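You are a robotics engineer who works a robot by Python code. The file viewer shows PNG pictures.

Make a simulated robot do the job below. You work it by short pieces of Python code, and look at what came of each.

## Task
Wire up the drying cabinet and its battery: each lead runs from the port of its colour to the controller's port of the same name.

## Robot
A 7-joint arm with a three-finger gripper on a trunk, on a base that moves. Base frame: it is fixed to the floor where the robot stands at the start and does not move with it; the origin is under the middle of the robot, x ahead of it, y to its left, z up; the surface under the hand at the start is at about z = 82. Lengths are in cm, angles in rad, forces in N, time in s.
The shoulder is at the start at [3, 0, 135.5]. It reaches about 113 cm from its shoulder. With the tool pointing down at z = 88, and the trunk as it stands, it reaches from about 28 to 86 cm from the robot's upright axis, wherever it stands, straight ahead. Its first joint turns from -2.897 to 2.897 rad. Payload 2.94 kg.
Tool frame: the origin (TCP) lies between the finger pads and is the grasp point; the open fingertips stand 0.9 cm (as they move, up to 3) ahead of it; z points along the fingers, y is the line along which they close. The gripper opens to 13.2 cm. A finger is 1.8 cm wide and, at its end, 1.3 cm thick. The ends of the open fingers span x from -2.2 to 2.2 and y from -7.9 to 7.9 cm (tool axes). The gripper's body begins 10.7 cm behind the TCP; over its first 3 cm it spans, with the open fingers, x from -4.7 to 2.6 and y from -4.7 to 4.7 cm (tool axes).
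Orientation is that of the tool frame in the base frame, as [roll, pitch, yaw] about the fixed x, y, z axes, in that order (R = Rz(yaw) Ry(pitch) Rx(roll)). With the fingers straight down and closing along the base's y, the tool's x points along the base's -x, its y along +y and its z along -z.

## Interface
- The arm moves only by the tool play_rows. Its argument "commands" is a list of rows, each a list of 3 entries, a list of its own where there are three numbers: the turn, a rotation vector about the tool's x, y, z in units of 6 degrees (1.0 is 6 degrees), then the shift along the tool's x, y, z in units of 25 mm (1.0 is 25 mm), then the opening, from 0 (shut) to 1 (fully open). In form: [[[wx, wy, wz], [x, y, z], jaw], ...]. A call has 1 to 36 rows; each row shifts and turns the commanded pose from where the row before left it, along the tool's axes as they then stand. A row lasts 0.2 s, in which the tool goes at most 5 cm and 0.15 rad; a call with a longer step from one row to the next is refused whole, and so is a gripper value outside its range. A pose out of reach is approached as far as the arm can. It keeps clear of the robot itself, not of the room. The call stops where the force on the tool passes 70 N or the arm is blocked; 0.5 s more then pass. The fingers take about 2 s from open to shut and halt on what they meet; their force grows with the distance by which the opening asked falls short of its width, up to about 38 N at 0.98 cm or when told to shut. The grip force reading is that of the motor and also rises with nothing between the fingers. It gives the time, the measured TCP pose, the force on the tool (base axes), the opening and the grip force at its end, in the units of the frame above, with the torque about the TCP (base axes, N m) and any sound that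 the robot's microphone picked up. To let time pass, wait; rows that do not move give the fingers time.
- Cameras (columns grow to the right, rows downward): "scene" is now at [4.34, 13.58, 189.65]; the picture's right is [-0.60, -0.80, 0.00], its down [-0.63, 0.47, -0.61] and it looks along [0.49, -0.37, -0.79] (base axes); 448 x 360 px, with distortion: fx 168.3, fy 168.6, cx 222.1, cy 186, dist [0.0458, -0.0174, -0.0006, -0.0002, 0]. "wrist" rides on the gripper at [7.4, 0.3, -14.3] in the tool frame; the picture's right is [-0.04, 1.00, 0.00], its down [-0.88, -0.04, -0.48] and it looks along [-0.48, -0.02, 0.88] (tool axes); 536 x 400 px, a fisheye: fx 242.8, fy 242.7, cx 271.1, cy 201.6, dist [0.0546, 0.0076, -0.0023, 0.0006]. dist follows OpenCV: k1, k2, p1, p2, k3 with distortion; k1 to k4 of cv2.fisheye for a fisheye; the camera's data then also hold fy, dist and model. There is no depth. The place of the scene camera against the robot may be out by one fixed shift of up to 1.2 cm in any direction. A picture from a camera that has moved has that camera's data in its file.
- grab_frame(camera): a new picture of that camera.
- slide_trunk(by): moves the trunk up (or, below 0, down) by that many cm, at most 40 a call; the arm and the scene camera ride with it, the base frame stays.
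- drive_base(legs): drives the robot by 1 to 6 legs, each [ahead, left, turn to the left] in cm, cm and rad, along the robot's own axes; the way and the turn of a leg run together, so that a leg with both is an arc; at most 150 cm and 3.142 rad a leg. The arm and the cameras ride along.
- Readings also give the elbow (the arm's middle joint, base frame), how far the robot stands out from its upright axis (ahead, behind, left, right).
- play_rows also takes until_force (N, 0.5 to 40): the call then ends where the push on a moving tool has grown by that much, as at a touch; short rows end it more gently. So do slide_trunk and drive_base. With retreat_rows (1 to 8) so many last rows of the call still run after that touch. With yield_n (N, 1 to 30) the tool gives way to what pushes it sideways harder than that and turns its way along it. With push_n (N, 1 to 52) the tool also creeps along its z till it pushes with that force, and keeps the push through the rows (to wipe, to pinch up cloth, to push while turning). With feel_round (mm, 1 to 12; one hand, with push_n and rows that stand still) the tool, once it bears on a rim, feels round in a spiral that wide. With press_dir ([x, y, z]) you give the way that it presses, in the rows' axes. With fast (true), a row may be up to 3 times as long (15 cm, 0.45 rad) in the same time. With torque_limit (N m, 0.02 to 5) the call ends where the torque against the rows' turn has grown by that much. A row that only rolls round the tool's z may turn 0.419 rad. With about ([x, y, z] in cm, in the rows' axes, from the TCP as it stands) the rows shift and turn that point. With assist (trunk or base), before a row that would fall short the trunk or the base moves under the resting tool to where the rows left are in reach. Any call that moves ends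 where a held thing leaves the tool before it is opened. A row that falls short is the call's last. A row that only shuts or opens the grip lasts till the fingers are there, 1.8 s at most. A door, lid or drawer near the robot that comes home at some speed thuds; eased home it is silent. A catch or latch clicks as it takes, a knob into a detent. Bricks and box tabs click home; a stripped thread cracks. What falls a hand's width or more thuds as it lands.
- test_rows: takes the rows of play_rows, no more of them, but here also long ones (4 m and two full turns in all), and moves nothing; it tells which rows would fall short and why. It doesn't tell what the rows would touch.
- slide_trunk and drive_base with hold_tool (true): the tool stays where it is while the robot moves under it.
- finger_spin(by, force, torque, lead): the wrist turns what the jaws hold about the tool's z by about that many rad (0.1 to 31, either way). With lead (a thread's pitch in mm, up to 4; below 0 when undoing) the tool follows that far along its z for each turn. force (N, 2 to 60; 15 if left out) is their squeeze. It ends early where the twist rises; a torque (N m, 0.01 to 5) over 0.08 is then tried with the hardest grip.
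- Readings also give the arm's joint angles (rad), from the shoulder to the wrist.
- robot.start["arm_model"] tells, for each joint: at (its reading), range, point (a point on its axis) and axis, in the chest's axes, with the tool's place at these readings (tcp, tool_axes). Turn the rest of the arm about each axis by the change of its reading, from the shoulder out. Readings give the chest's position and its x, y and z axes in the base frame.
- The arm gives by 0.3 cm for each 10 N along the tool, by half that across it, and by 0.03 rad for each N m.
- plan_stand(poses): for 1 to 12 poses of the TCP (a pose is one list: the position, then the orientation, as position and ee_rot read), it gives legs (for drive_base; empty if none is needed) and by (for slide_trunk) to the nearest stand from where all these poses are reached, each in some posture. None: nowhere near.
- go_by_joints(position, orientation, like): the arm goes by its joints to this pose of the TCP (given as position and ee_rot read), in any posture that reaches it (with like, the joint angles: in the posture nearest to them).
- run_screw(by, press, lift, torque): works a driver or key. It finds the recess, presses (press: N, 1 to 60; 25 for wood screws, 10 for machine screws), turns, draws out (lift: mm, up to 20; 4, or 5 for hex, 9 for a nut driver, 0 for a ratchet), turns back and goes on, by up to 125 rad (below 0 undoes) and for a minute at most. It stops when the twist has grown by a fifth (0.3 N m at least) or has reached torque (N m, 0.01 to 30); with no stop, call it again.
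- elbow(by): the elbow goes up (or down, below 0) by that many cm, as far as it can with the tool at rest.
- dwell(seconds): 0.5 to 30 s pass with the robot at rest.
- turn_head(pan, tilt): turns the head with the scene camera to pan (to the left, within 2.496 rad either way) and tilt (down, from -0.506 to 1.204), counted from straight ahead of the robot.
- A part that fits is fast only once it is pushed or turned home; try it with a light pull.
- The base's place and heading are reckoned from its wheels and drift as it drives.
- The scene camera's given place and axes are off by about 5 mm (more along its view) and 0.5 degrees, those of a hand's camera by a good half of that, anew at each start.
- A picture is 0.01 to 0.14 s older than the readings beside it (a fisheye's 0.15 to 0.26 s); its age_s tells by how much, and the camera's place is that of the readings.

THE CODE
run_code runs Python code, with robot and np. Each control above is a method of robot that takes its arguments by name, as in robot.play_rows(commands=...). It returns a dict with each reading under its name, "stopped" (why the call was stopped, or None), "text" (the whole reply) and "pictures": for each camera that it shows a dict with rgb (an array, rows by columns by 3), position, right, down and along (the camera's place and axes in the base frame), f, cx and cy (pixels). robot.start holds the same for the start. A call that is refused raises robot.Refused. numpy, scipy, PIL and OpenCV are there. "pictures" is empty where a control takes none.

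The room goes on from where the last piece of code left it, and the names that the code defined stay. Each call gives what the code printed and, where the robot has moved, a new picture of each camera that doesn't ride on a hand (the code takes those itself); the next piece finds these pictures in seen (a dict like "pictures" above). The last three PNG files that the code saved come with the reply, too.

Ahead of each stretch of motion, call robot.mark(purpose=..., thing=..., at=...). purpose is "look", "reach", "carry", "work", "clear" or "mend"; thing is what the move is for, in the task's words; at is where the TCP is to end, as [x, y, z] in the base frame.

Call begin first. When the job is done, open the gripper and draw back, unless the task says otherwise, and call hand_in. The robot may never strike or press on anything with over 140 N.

Request:
begin()

```text
The code runs in /workdir/runs/start0.
time_s: 0.0
position: [35.74, -39.08, 116.47]
ee_rot: [3.138, -0.002, 3.141]
wrist_force: [-0.5, 0.0, 0.4]
wrist_torque: [-0.02, 0.01, -0.01]
opening: 13.2
grip_force: 0.1
joint angles: [0.878, 0.129, 0.571, 1.73, 0.002, 0.71, -0.878]
elbow: [16.08, -15.64, 171.95]
trunk travel left (down, up): [-41.9, 12.1]
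robot x, y, heading: [-0.37, 0.28, 0.002]
stands out: [42.3, 27.0, 27.0, 48.0]
chest position: [0.49, -0.2, 135.45]
chest axes: [[1.0, 0.0, -0.0029], [0.0, 1.0, 0.0019], [0.0029, -0.0019, 1.0]]
head pan, tilt: [-0.641, 0.908]
at 0 s; pictures: scene
```

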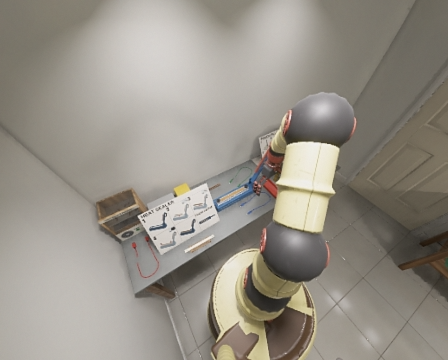

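```python
from PIL import Image
import cv2
print(robot.start.keys())
print(robot.start['text'])
print(robot.start['arm_model'])
def save(p,name,s=1,crop=None):
    im=p['rgb'] if isinstance(p,dict) else p
    if crop: 
        x0,y0,x1,y1=crop; im=im[y0:y1,x0:x1]
    im=cv2.resize(np.ascontiguousarray(im),None,fx=s,fy=s,interpolation=cv2.INTER_CUBIC)
    Image.fromarray(im).save(name)
r=robot.grab_frame(camera='scene'); s0=r['pictures']['scene']
print({k:v for k,v in s0.items() if k!='rgb'})
r=robot.grab_frame(camera='wrist'); w0=r['pictures']['wrist']
print({k:v for k,v in w0.items() if k!='rgb'})
save(s0,'a.png',5,(80,110,320,310)); save(w0,'b.png',2.5)
```

```text
dict_keys(['stopped', 'text', 'time_s', 'position', 'ee_rot', 'wrist_force', 'wrist_torque', 'opening', 'grip_force', 'joint angles', 'elbow', 'trunk travel left (down, up)', 'robot x, y, heading', 'stands out', 'chest position', 'chest axes', 'head pan, tilt', 'pictures', 'arm_model'])
time_s: 0.0
position: [35.74, -39.08, 116.47]
ee_rot: [3.138, -0.002, 3.141]
wrist_force: [-0.5, 0.0, 0.4]
wrist_torque: [-0.02, 0.01, -0.01]
opening: 13.2
grip_force: 0.1
joint angles: [0.878, 0.129, 0.571, 1.73, 0.002, 0.71, -0.878]
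elbow: [16.08, -15.64, 171.95]
trunk travel left (down, up): [-41.9, 12.1]
robot x, y, heading: [-0.37, 0.28, 0.002]
stands out: [42.3, 27.0, 27.0, 48.0]
chest position: [0.49, -0.2, 135.45]
chest axes: [[1.0, 0.0, -0.0029], [0.0, 1.0, 0.0019], [0.0029, -0.0019, 1.0]]
head pan, tilt: [-0.641, 0.908]
{'at': [0.8772, 0.12933, 0.57072, 1.72997, 0.00122, 0.70983, -0.87808], 'range': [[-2.86234, 2.86234], [-1.46608, 2.05949], [-0.45379, 1.65806], [0.03491, 2.56563], [-2.86234, 2.86234], [-2.00713, 2.00713], [-3.00197, 3.00197]], 'point': [[2.66, 0.23, -17.69], [2.61, 0.26, 0.11], [4.39, -1.91, 22.3], [15.59, -15.41, 36.78], [23.14, -24.48, 29.53], [34.92, -38.61, 8.34], [34.95, -38.64, 1.34]], 'axis': [[0.0029, -0.0019, -1.0], [0.769, 0.6393, 0.001], [0.769, 0.6393, 0.001], [0.769, 0.6393, 0.001], [0.4197, -0.5037, -0.7551], [0.7695, 0.6386, 0.0018], [0.0048, -0.0029, -1.0]], 'slides': [False, False, False, False, False, False, False], 'tcp': [35.04, -38.69, -18.46], 'tool_axes': [[-1.0, 0.0, -0.0048], [0.0, 1.0, -0.0029], [0.0048, -0.0029, -1.0]]}
{'position': array([  4.34,  13.58, 189.65]), 'right': array([-5.970e-01, -8.023e-01,  2.000e-04]), 'down': array([-0.6342,  0.4717, -0.6126]), 'along': array([ 0.4914, -0.3658, -0.7904]), 'f': 168.3, 'cx': 222.1, 'cy': 186.0, 'fy': 168.6, 'dist': array([ 0.0458, -0.0174, -0.0006, -0.0002,  0.    ]), 'model': 'radial', 'age_s': 0.017}
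{'position': array([ 28.39, -38.8 , 130.82]), 'right': array([0.0431, 0.9991, 0.0026]), 'down': array([ 0.8792, -0.0391,  0.4749]), 'along': array([ 0.4745, -0.0182, -0.8801]), 'f': 242.8, 'cx': 271.1, 'cy': 201.6, 'fy': 242.7, 'dist': array([ 0.0546,  0.0076, -0.0023,  0.0006]), 'model': 'fisheye', 'age_s': 0.17}
at 0 s; pictures: a.png, b.png
```

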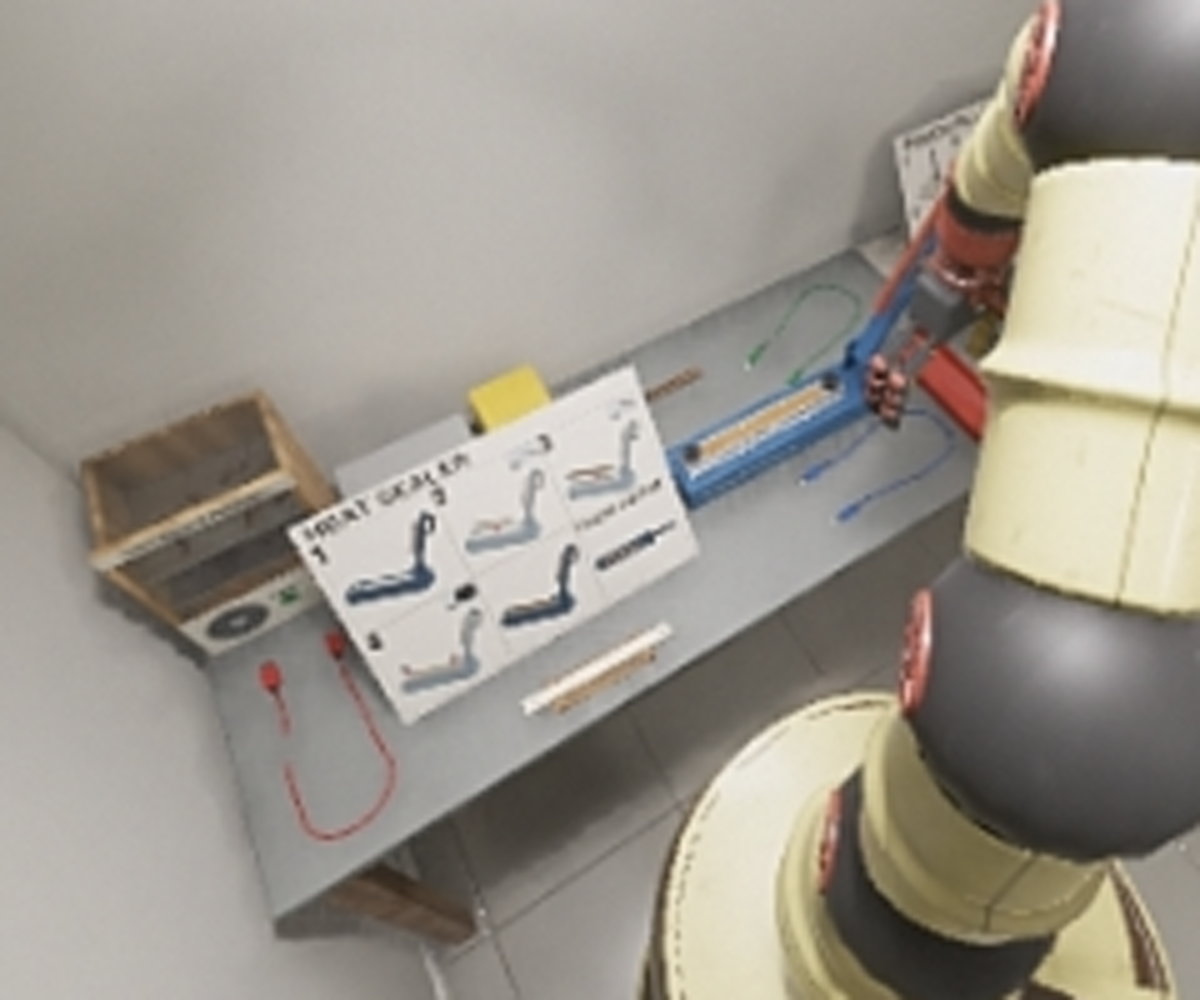

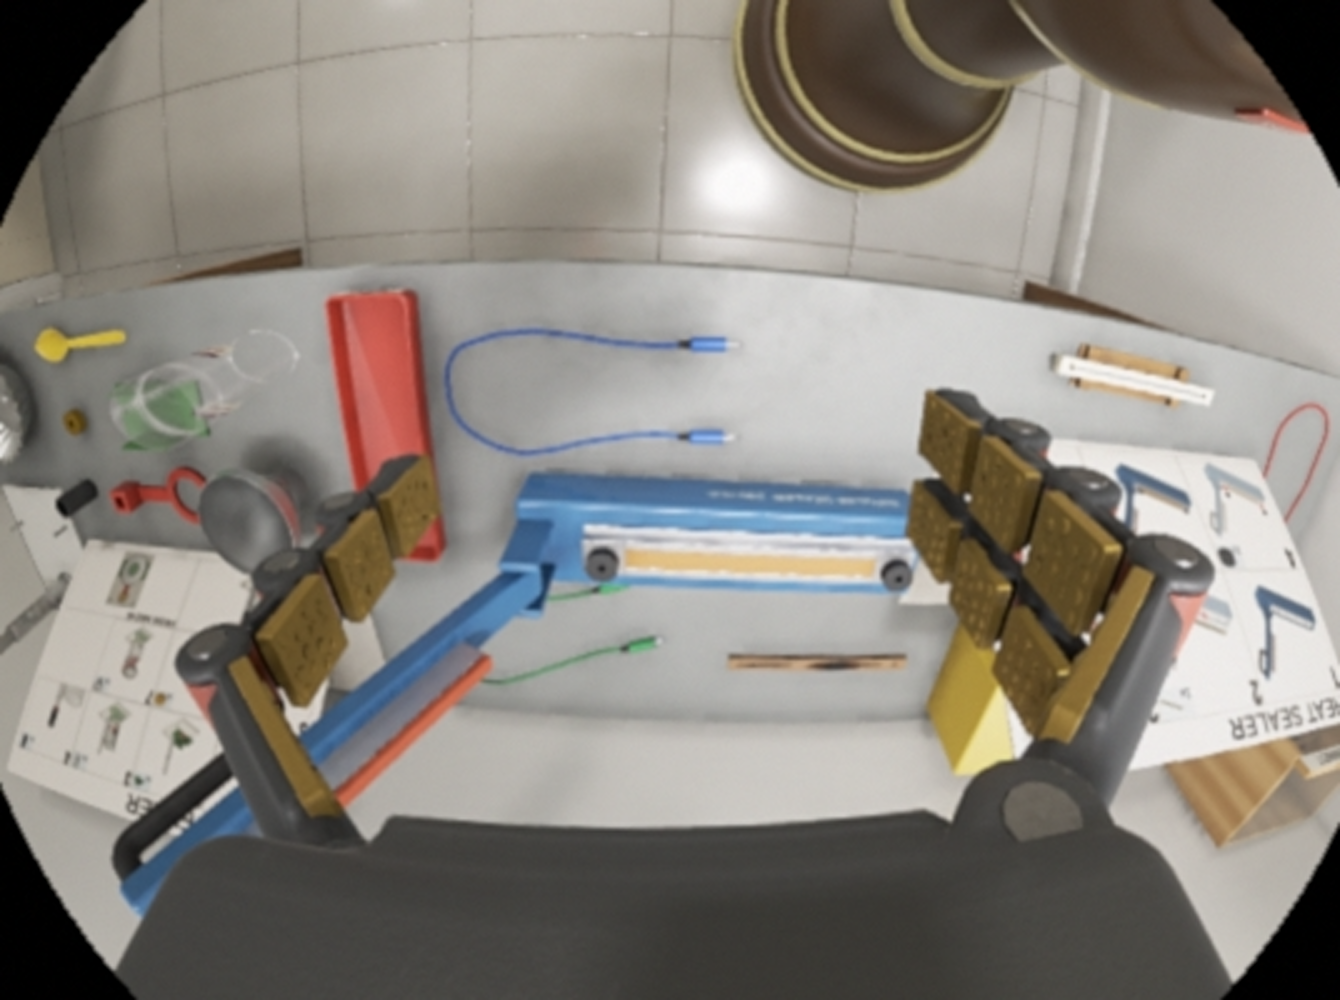

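```python
from scipy.spatial.transform import Rotation as Rot
def K(p): return np.array([[p['f'],0,p['cx']],[0,p['fy'],p['cy']],[0,0,1.]])
def Rc(p): return np.stack([p['right'],p['down'],p['along']],1)
def proj(p,P):
    P=np.asarray(P,float); sh=P.shape[:-1]
    Q=(P.reshape(-1,3)-p['position'])@Rc(p)
    d=np.array(p['dist'],float)
    if p['model']=='fisheye':
        r=np.hypot(Q[:,0],Q[:,1]); th=np.arctan2(r,Q[:,2])
        td=th*(1+d[0]*th**2+d[1]*th**4+d[2]*th**6+d[3]*th**8)
        s=td/np.maximum(r,1e-9); x=Q[:,0]*s; y=Q[:,1]*s
    else:
        z=np.maximum(Q[:,2],1e-3); x0=Q[:,0]/z; y0=Q[:,1]/z; r2=x0**2+y0**2
        bad=r2>4.2
        k=1+d[0]*r2+d[1]*r2**2+d[4]*r2**3
        x=x0*k+2*d[2]*x0*y0+d[3]*(r2+2*x0**2); y=y0*k+d[2]*(r2+2*y0**2)+2*d[3]*x0*y0
        x=np.where(bad,-1e3,x)
    return np.stack([p['f']*x+p['cx'],p['fy']*y+p['cy']],-1).reshape(*sh,2)
def ray(p,uv):
    uv=np.array(uv,float)
    d=np.array(p['dist'],float)
    if p['model']=='fisheye':
        x=(uv[0]-p['cx'])/p['f']; y=(uv[1]-p['cy'])/p['fy']; td=np.hypot(x,y); th=td
        for _ in range(20):
            th=td/(1+d[0]*th**2+d[1]*th**4+d[2]*th**6+d[3]*th**8)
        v=np.array([np.sin(th)*x/max(td,1e-9),np.sin(th)*y/max(td,1e-9),np.cos(th)])
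    else:
        n=cv2.undistortPoints(uv.reshape(1,1,2),K(p),d)[0,0]; v=np.array([n[0],n[1],1.])
    v=Rc(p)@v; return v/np.linalg.norm(v)
def hit(p,uv,z=82.,ax=2):
    v=ray(p,uv); return p['position']+v*(z-p['position'][ax])/v[ax]
def tri(obs):
    A=np.zeros((3,3)); b=np.zeros(3)
    for p,uv in obs:
        v=ray(p,uv); M=np.eye(3)-np.outer(v,v); A+=M; b+=M@p['position']
    X=np.linalg.solve(A,b)
    return X,[np.round(proj(p,X)-np.array(uv),1) for p,uv in obs]
def topview(p,name,xr,yr,z=82.,s=8,grid=10):
    xs=np.arange(xr[1],xr[0],-1/s); ys=np.arange(yr[1],yr[0],-1/s)
    Y,X=np.meshgrid(ys,xs); uv=proj(p,np.stack([X,Y,np.full_like(X,z)],-1)).astype(np.float32)
    im=cv2.remap(np.ascontiguousarray(p['rgb']),uv[...,0],uv[...,1],cv2.INTER_CUBIC)
    if grid:
        for x in np.arange(np.ceil(xr[0]/grid)*grid,xr[1],grid):
            r=int(round((xr[1]-x)*s)); cv2.putText(im,'%g'%x,(2,r),0,0.45,(255,255,0),1)
            for y in np.arange(np.ceil(yr[0]/grid)*grid,yr[1],grid):
                c=int(round((yr[1]-y)*s)); cv2.drawMarker(im,(c,r),(255,255,0),0,5,1)
        for y in np.arange(np.ceil(yr[0]/grid)*grid,yr[1],grid):
            c=int(round((yr[1]-y)*s)); cv2.putText(im,'%g'%y,(c-8,12),0,0.45,(255,255,0),1)
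    if name: Image.fromarray(im).save(name)
    return im
topview(s0,'a.png',(10,100),(-90,70),s=8); topview(w0,'b.png',(10,100),(-90,70),s=8);
save(s0,'c.png',8,(85,165,235,305))
```

```text
at 0 s; pictures: a.png, b.png, c.png
```

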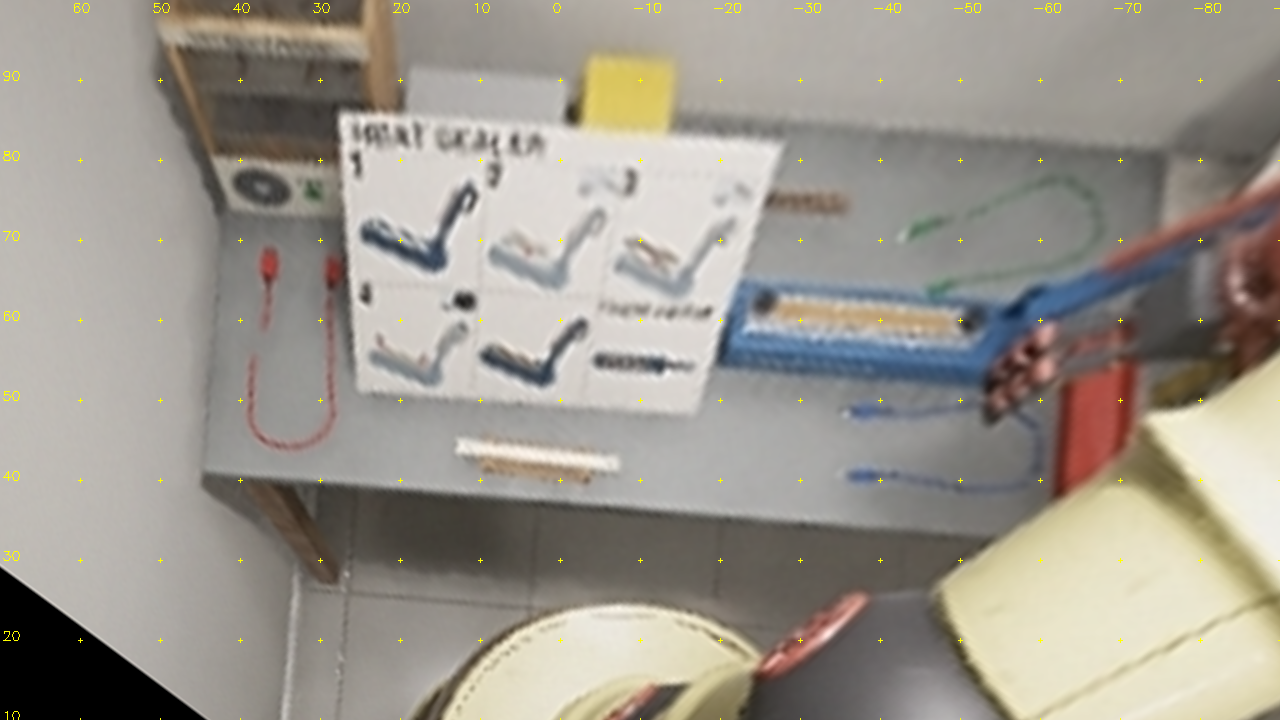

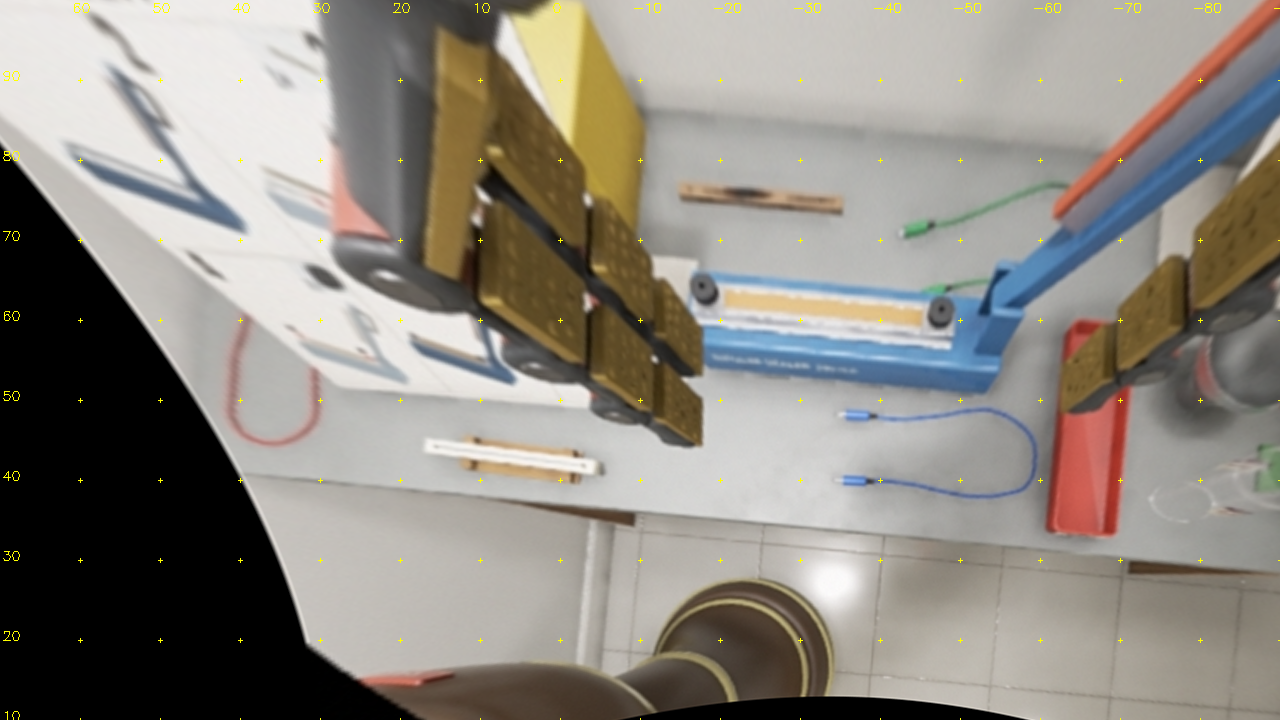

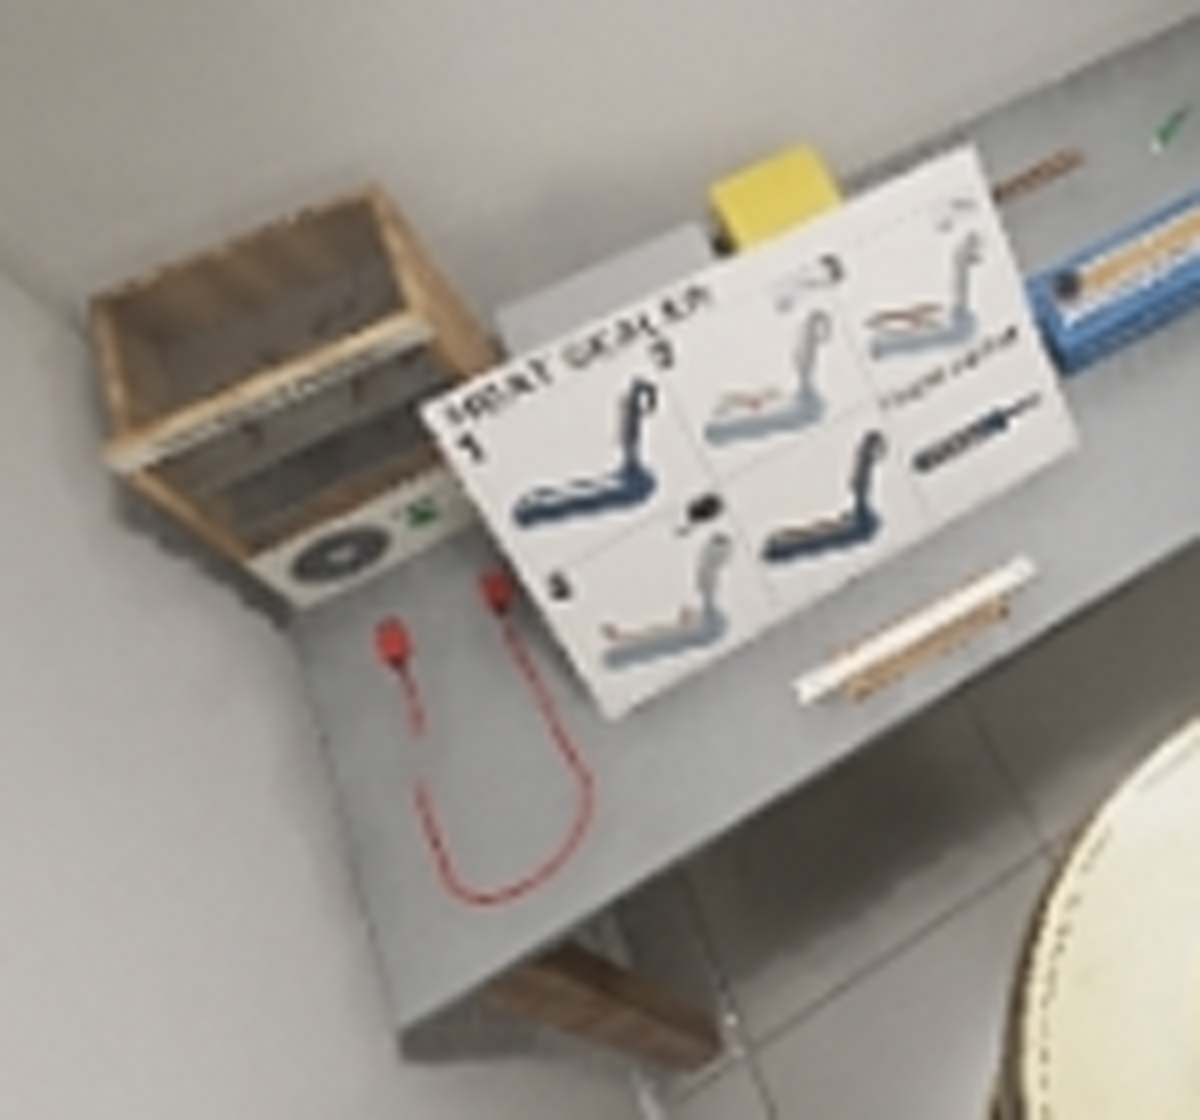

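```python
save(w0,'a.png',6,(340,140,536,350)); save(w0,'b.png',5,(0,90,220,380)); save(s0,'c.png',3)
```

```text
at 0 s; pictures: a.png, b.png, c.png
```

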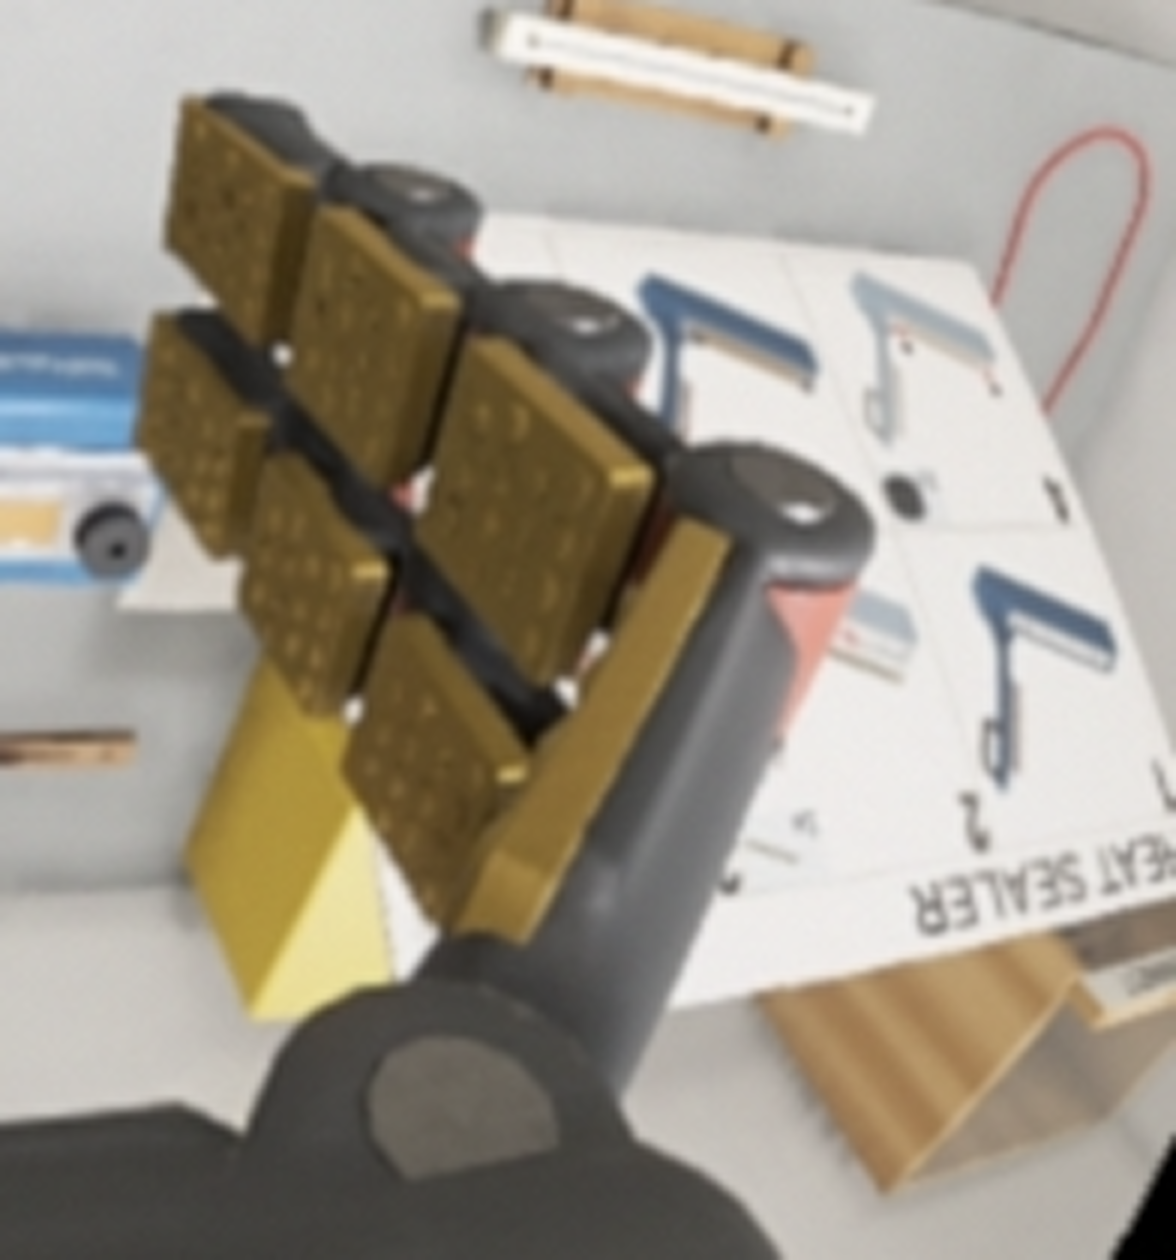

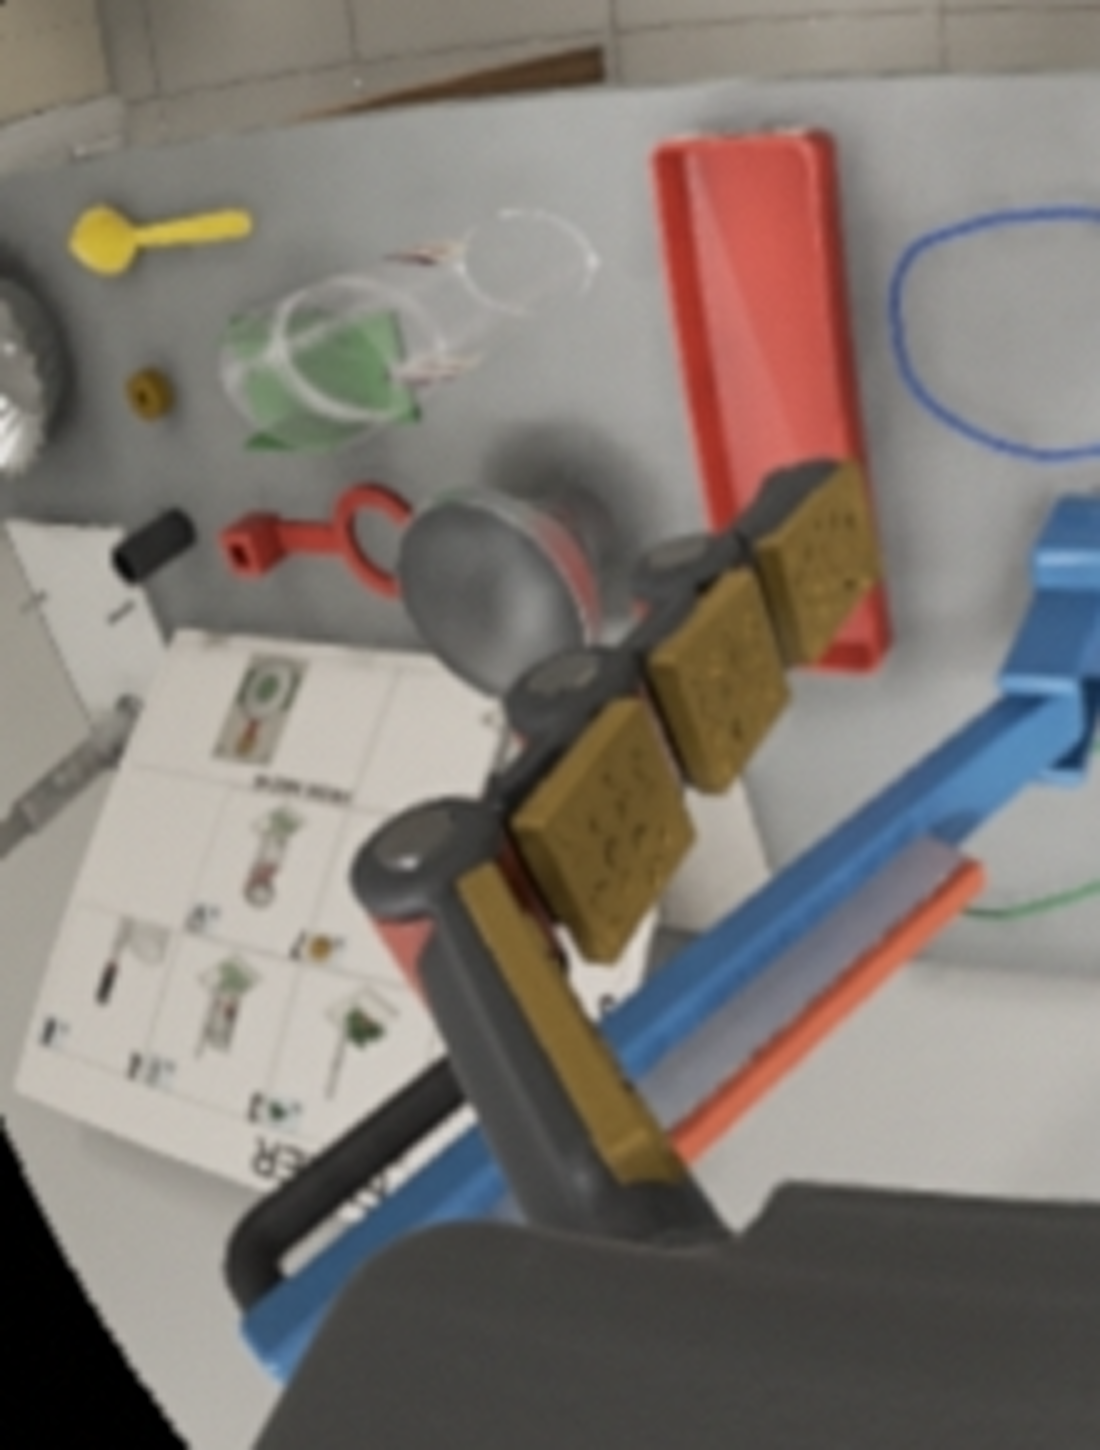

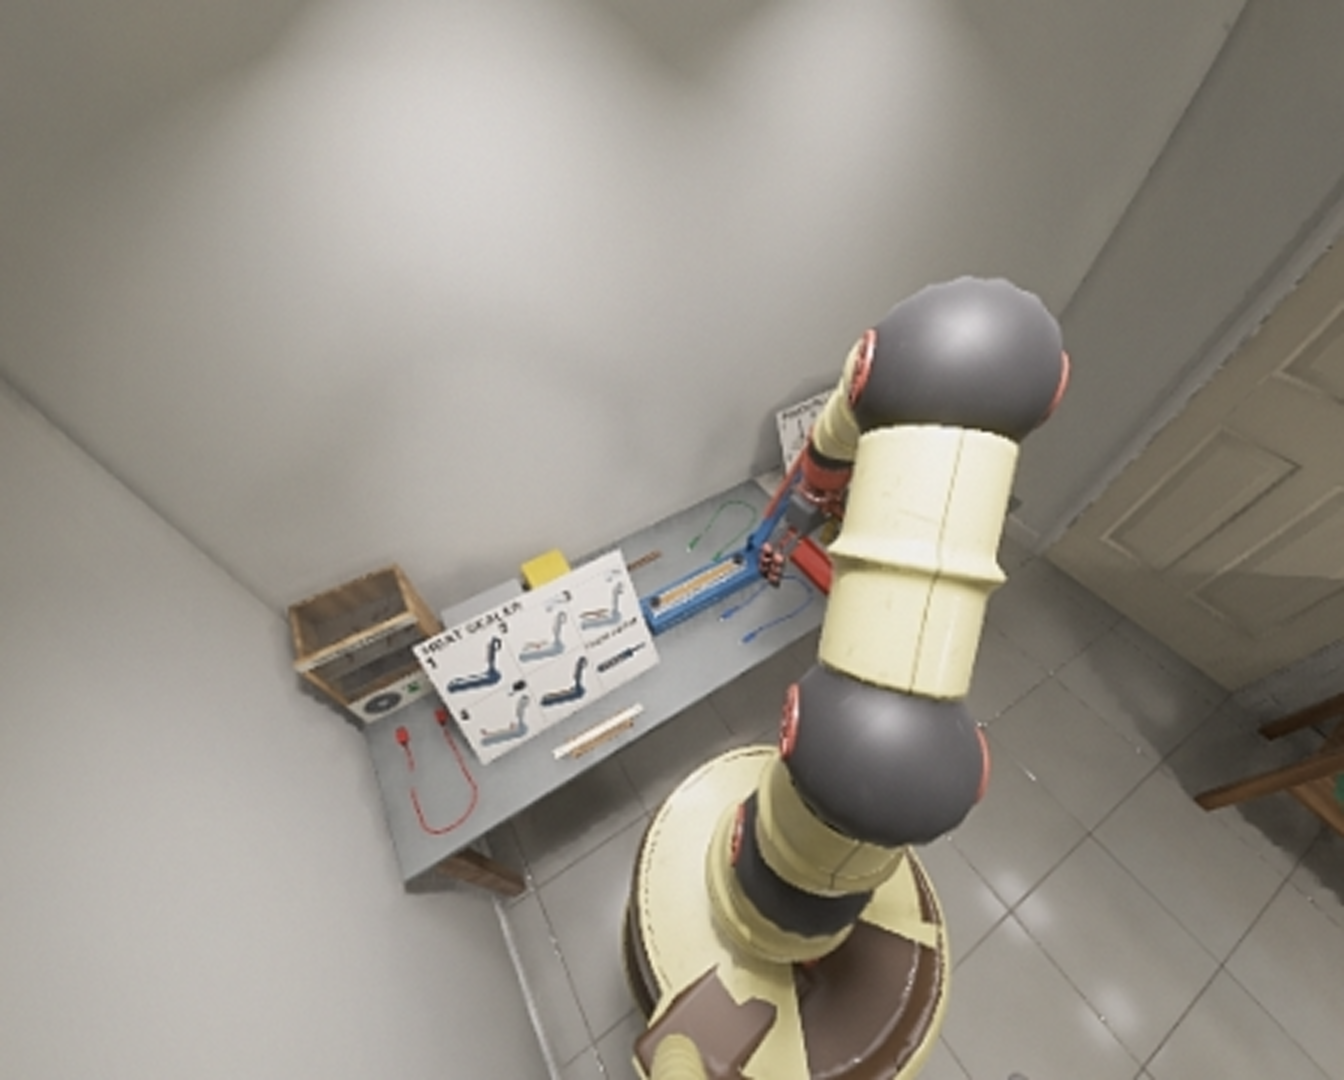

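```python
np.set_printoptions(precision=2,suppress=True,linewidth=150)
print('yellow top rear right',tri([(s0,(186,183.0)),(w0,(381.6,309))]))
print('cab top rear right',tri([(s0,(85+376/8-.5,165+185/8-.5)),(w0,(340+888/6-.5,140+1193/6-.5))]))
print('card bottom left',tri([(s0,(85+615/8-.5,165+722/8-.5)),(w0,(340+970/6-.5,140+260/6-.5))]))
print('blue plug',tri([(s0,(80+850/5-.5,110+510/5-.5)),(w0,(708/2.5-.3,345/2.5-.3))]))
print('sealer tip',hit(w0,(49,356),57,0),hit(w0,(46,342),57,0))
def Rm(e): return Rot.from_euler('xyz',e).as_matrix()
def eul(R): return Rot.from_matrix(R).as_euler('xyz')
st=dict(robot.start)
def upd(r,show=True):
    global st
    st=r
    if show:
        print({k:r.get(k) for k in ['stopped','time_s','position','ee_rot','wrist_force','wrist_torque','opening','grip_force','joint angles','robot x, y, heading']})
        ex=[l for l in r['text'].split('\n') if l.split(':')[0] not in robot.start]
        if ex: print(ex)
    return r
def cur(): return np.array(st['position'],float),Rm(st['ee_rot'])
def frame(z,y):
    z=np.array(z,float); z/=np.linalg.norm(z); y=np.array(y,float); y=y-z*(y@z); y/=np.linalg.norm(y)
    return np.stack([np.cross(y,z),y,z],1)
from scipy.interpolate import PchipInterpolator
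JAW=1.0
def mkrows(wps,step=3.0,rstep=0.12,start=None,smooth=0):
    # wps: (p,R,jaw[,step]); straight legs, corners optionally rounded
    p,R=cur() if start is None else start
    P=[p];Rs=[R];J=[JAW]
    for w in wps:
        q=np.array(w[0],float) if w[0] is not None else P[-1]; Q=w[1] if w[1] is not None else Rs[-1]; j=w[2] if w[2] is not None else J[-1]
        s=w[3] if len(w)>3 else step
        p0,R0=P[-1],Rs[-1]; rv=Rot.from_matrix(R0.T@Q).as_rotvec()
        n=max(1,int(np.ceil(max(np.linalg.norm(q-p0)/s,np.linalg.norm(rv)/rstep)-1e-6)))
        for i in range(1,n+1):
            P.append(p0+(q-p0)*i/n); Rs.append(R0@Rot.from_rotvec(rv*i/n).as_matrix()); J.append(j)
    P=np.array(P)
    for _ in range(smooth):
        P[1:-1]=0.25*P[:-2]+0.5*P[1:-1]+0.25*P[2:]
    rows=[]
    for i in range(1,len(P)):
        w=Rot.from_matrix(Rs[i-1].T@Rs[i]).as_rotvec()/np.radians(6); t=Rs[i-1].T@(P[i]-P[i-1])/2.5
        rows.append([w.tolist(),t.tolist(),float(J[i])])
    return rows
def go(wps,show=True,step=3.0,rstep=0.12,smooth=0,start=None,hold=0,**kw):
    global JAW
    rows=mkrows(wps,step,rstep,start,smooth)
    rows+= [[[0,0,0],[0,0,0],rows[-1][2]]]*hold
    for i in range(0,len(rows),36):
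        r=robot.play_rows(commands=rows[i:i+36],**kw); JAW=rows[i:i+36][-1][2]; upd(r,show)
        if r['stopped']: break
    return r
def test(wps,start=None):
    rows=mkrows(wps,12,0.4,start); r=robot.test_rows(commands=rows); print(r['text']); return r
def wcam(p,R):
    c=dict(w0); c['position']=p+R@CT; M=R@CR; c['right'],c['down'],c['along']=M.T; return c
p,R=cur(); CT=R.T@(w0['position']-p); CR=R.T@Rc(w0); print(CT,CR)
def W(): return robot.grab_frame(camera='wrist')['pictures']['wrist']
def S(): return robot.grab_frame(camera='scene')['pictures']['scene']
RL=frame([0.15,0.45,-0.88],[-0.9,0.4,0]); pL=np.array([63,-26,113.])
print(RL); c=wcam(pL,RL); print(c['position'],c['along'])
print(proj(c,[[72,10,86],[72,-5,86],[73,30,86],[80,10,92],[63.7,-18,107],[66.8,24,107]]))
test([(pL,RL,1)])
```

```text
yellow top rear right (array([ 82.06, -11.42,  93.79]), [array([-0. , -0.2]), array([ 0.2, -0.6])])
cab top rear right (array([ 87.28,  20.22, 107.74]), [array([-0. , -0.5]), array([ 0.3, -1. ])])
card bottom left (array([50.35, 24.86, 83.83]), [array([-0.2, -0.4]), array([ 0. , -0.9])])
blue plug (array([ 39.56, -36.85,  84.9 ]), [array([0.2, 0.2]), array([0.2, 1. ])])
sealer tip [ 57.   -71.69 121.49] [ 57.   -73.95 119.51]
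[  7.38   0.33 -14.33] [[-0.04 -0.88 -0.48]
 [ 1.   -0.04 -0.02]
 [ 0.   -0.48  0.88]]
[[-0.36 -0.92  0.15]
 [-0.81  0.39  0.45]
 [-0.47  0.04 -0.88]]
[ 57.91 -38.27 122.14] [ 0.32  0.77 -0.55]
[[292.21 189.3 ]
 [266.63 152.19]
 [311.11 222.45]
 [265.07 217.85]
 [293.33 189.21]
 [338.24 278.12]]
every row is in reach
at 0 s; pictures: scene
```

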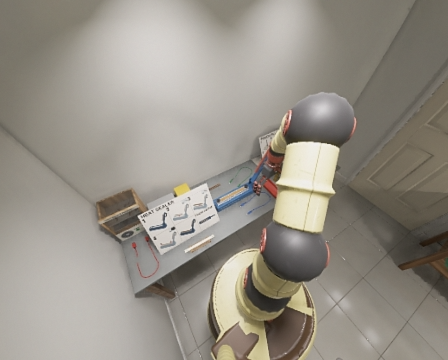

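```python
pL=np.array([66,-29,105.])
robot.mark(purpose='look',thing="controller's ports behind the card",at=pL.tolist())
go([(pL,RL,1)],step=3.5)
w1=W(); s1=S()
save(np.rot90(w1['rgb'],2),'a.png',2.5); save(s1,'b.png',5,(80,110,320,310))
```

```text
{'stopped': None, 'time_s': 3.5, 'position': [66.04, -28.99, 105.07], 'ee_rot': [3.099, 0.489, -1.985], 'wrist_force': [-1.0, 0.2, 0.6], 'wrist_torque': [0.0, 0.0, 0.0], 'opening': 13.2, 'grip_force': 0.1, 'joint angles': [0.609, 0.766, 0.496, 1.061, 0.557, 1.033, -2.115], 'robot x, y, heading': [-0.37, 0.28, 0.002]}
["joints allow a turn about the tool's z of: [5.061, -0.873]"]
at 3 s; pictures: scene, a.png, b.png
```

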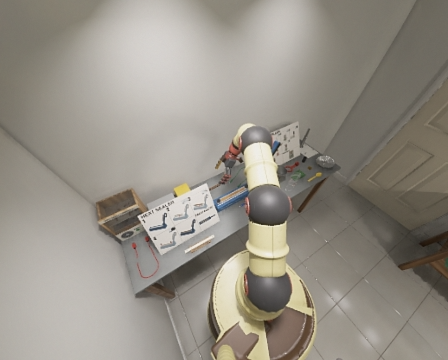

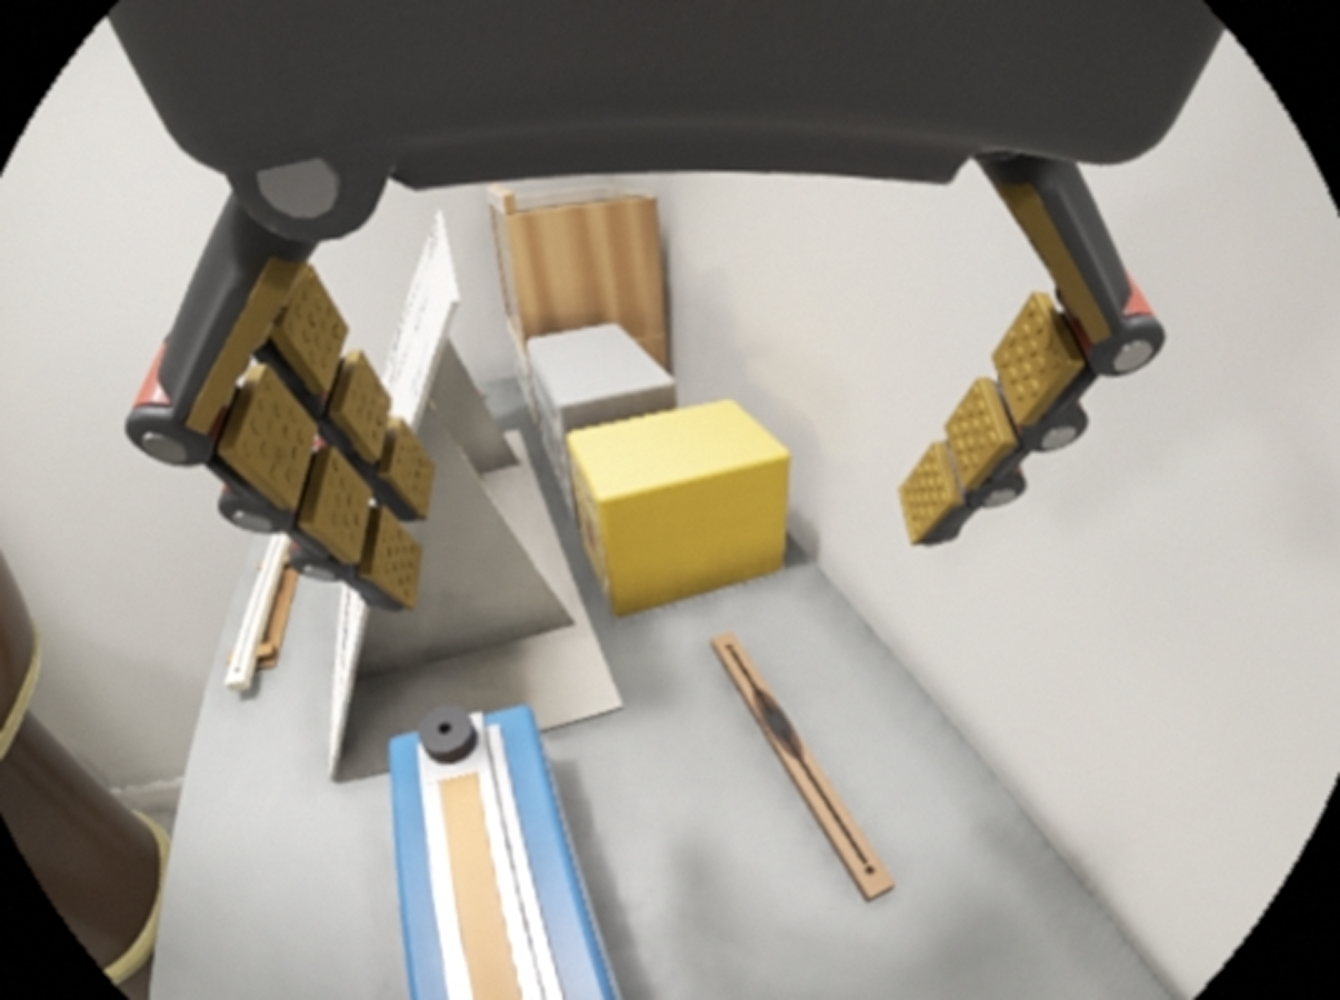

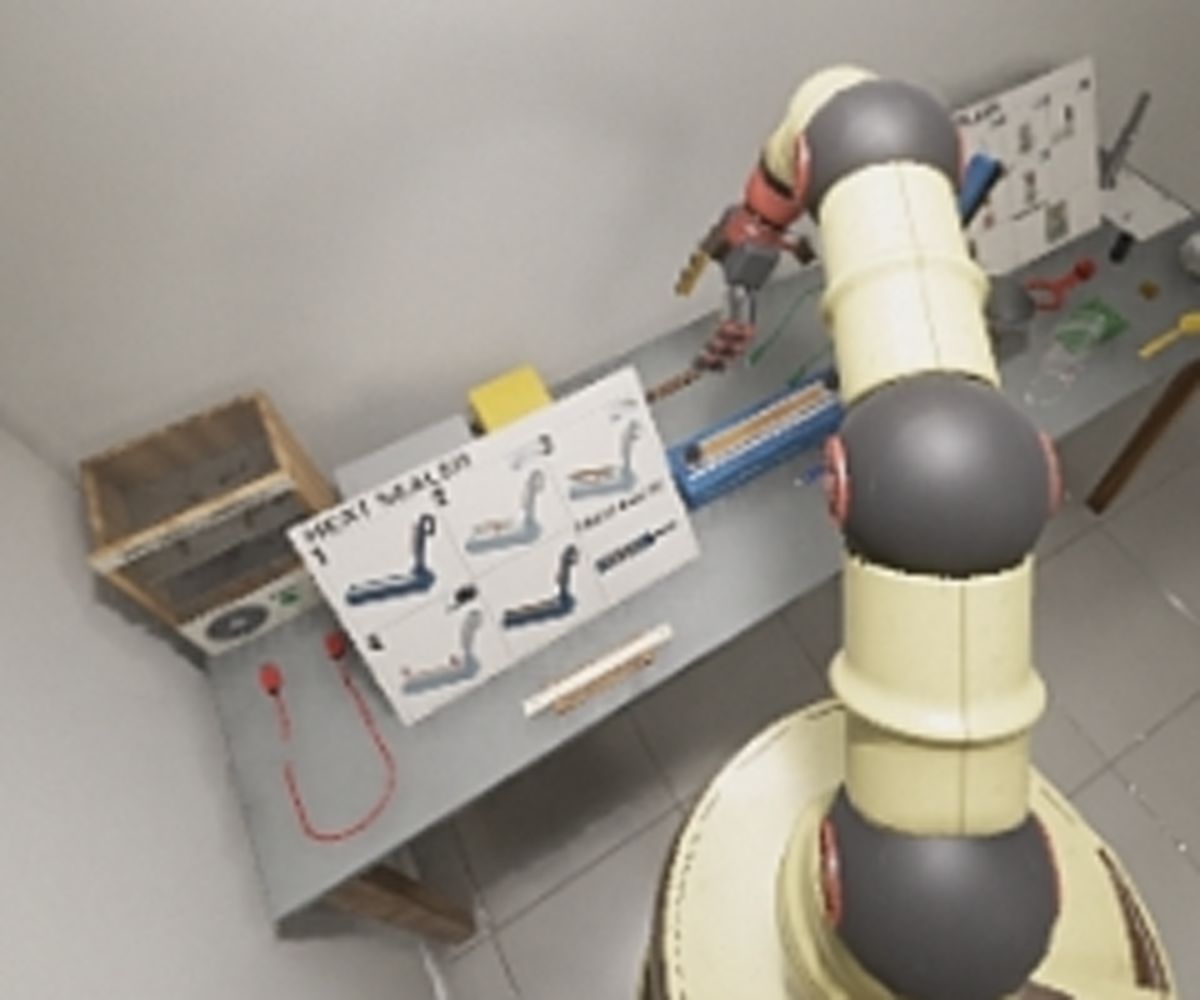

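```python
def rsave(p,name,s,crop):
    # picture turned by 180 deg; crop in turned pixel coordinates
    save(np.rot90(p['rgb'],2),name,s,crop)
def rp(x,y,s=2.5,o=(0,0)):
    return (535-((x+.5)/s-.5+o[0]),399-((y+.5)/s-.5+o[1]))
def npx(x,y,s=2.5,o=(0,0)):
    return (((x+.5)/s-.5+o[0]),((y+.5)/s-.5+o[1]))
rsave(w1,'a.png',6,(120,65,340,320))
print('foot rear right',tri([(w1,rp(622,707)),(w0,npx(118,607,6,(340,140)))]))
print('yellow top rear right',tri([(w1,rp(790,455)),(w0,(381.6,309)),(s0,(186,183.0))]))
print('yellow bot rear right',tri([(w1,rp(782,568)),(w0,npx(186,862,6,(340,140)))]))
print('strip end',tri([(w1,rp(881,893)),(w0,npx(728,661))]))
print('strip end2',tri([(w1,rp(721,637)),(w0,npx(906,661))]))
print('card top right',tri([(w1,rp(456,298)),(s1,npx(636,366,5,(80,110)))]))
print('card top left',tri([(w1,rp(440,212)),(s1,npx(285,526,5,(80,110)))]))
print('card bot right',tri([(w1,rp(332,779)),(s1,npx(701,551,5,(80,110)))]))
print('knob',tri([(w1,rp(445,728)),(w0,npx(898,578))]))
topview(s1,'b.png',(20,100),(-150,50),s=7); topview(w1,'c.png',(30,95),(-55,45),s=13);
```

```text
foot rear right (array([ 67.25, -17.36,  82.01]), [array([0. , 1.3]), array([-0.7, -0.5])])
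yellow top rear right (array([ 82.96, -11.46,  93.09]), [array([2.5, 0.4]), array([-1.6, -0.6]), array([-0.4, -0.4])])
yellow bot rear right (array([ 84.05, -10.78,  82.21]), [array([-0.2,  1.8]), array([-0.7, -0.9])])
strip end (array([ 74.01, -35.46,  82.17]), [array([0.5, 1.3]), array([-0.7, -0.2])])
strip end2 (array([ 75.98, -14.92,  81.92]), [array([-0. ,  0.9]), array([-0.4, -0.4])])
card top right (array([ 62.77, -17.79, 108.79]), [array([ 2.2, -2.3]), array([-0.2, -0.4])])
card top left (array([ 66.57,  24.1 , 108.65]), [array([ 0.2, -0.2]), array([-0.1, -0.1])])
card bot right (array([ 48.08, -16.67,  83.26]), [array([ 0.7, -0.9]), array([-0.2, -0.1])])
knob (array([ 57.33, -21.86,  91.26]), [array([-0.,  1.]), array([-0.5, -0.3])])
at 3 s; pictures: a.png, b.png, c.png
```

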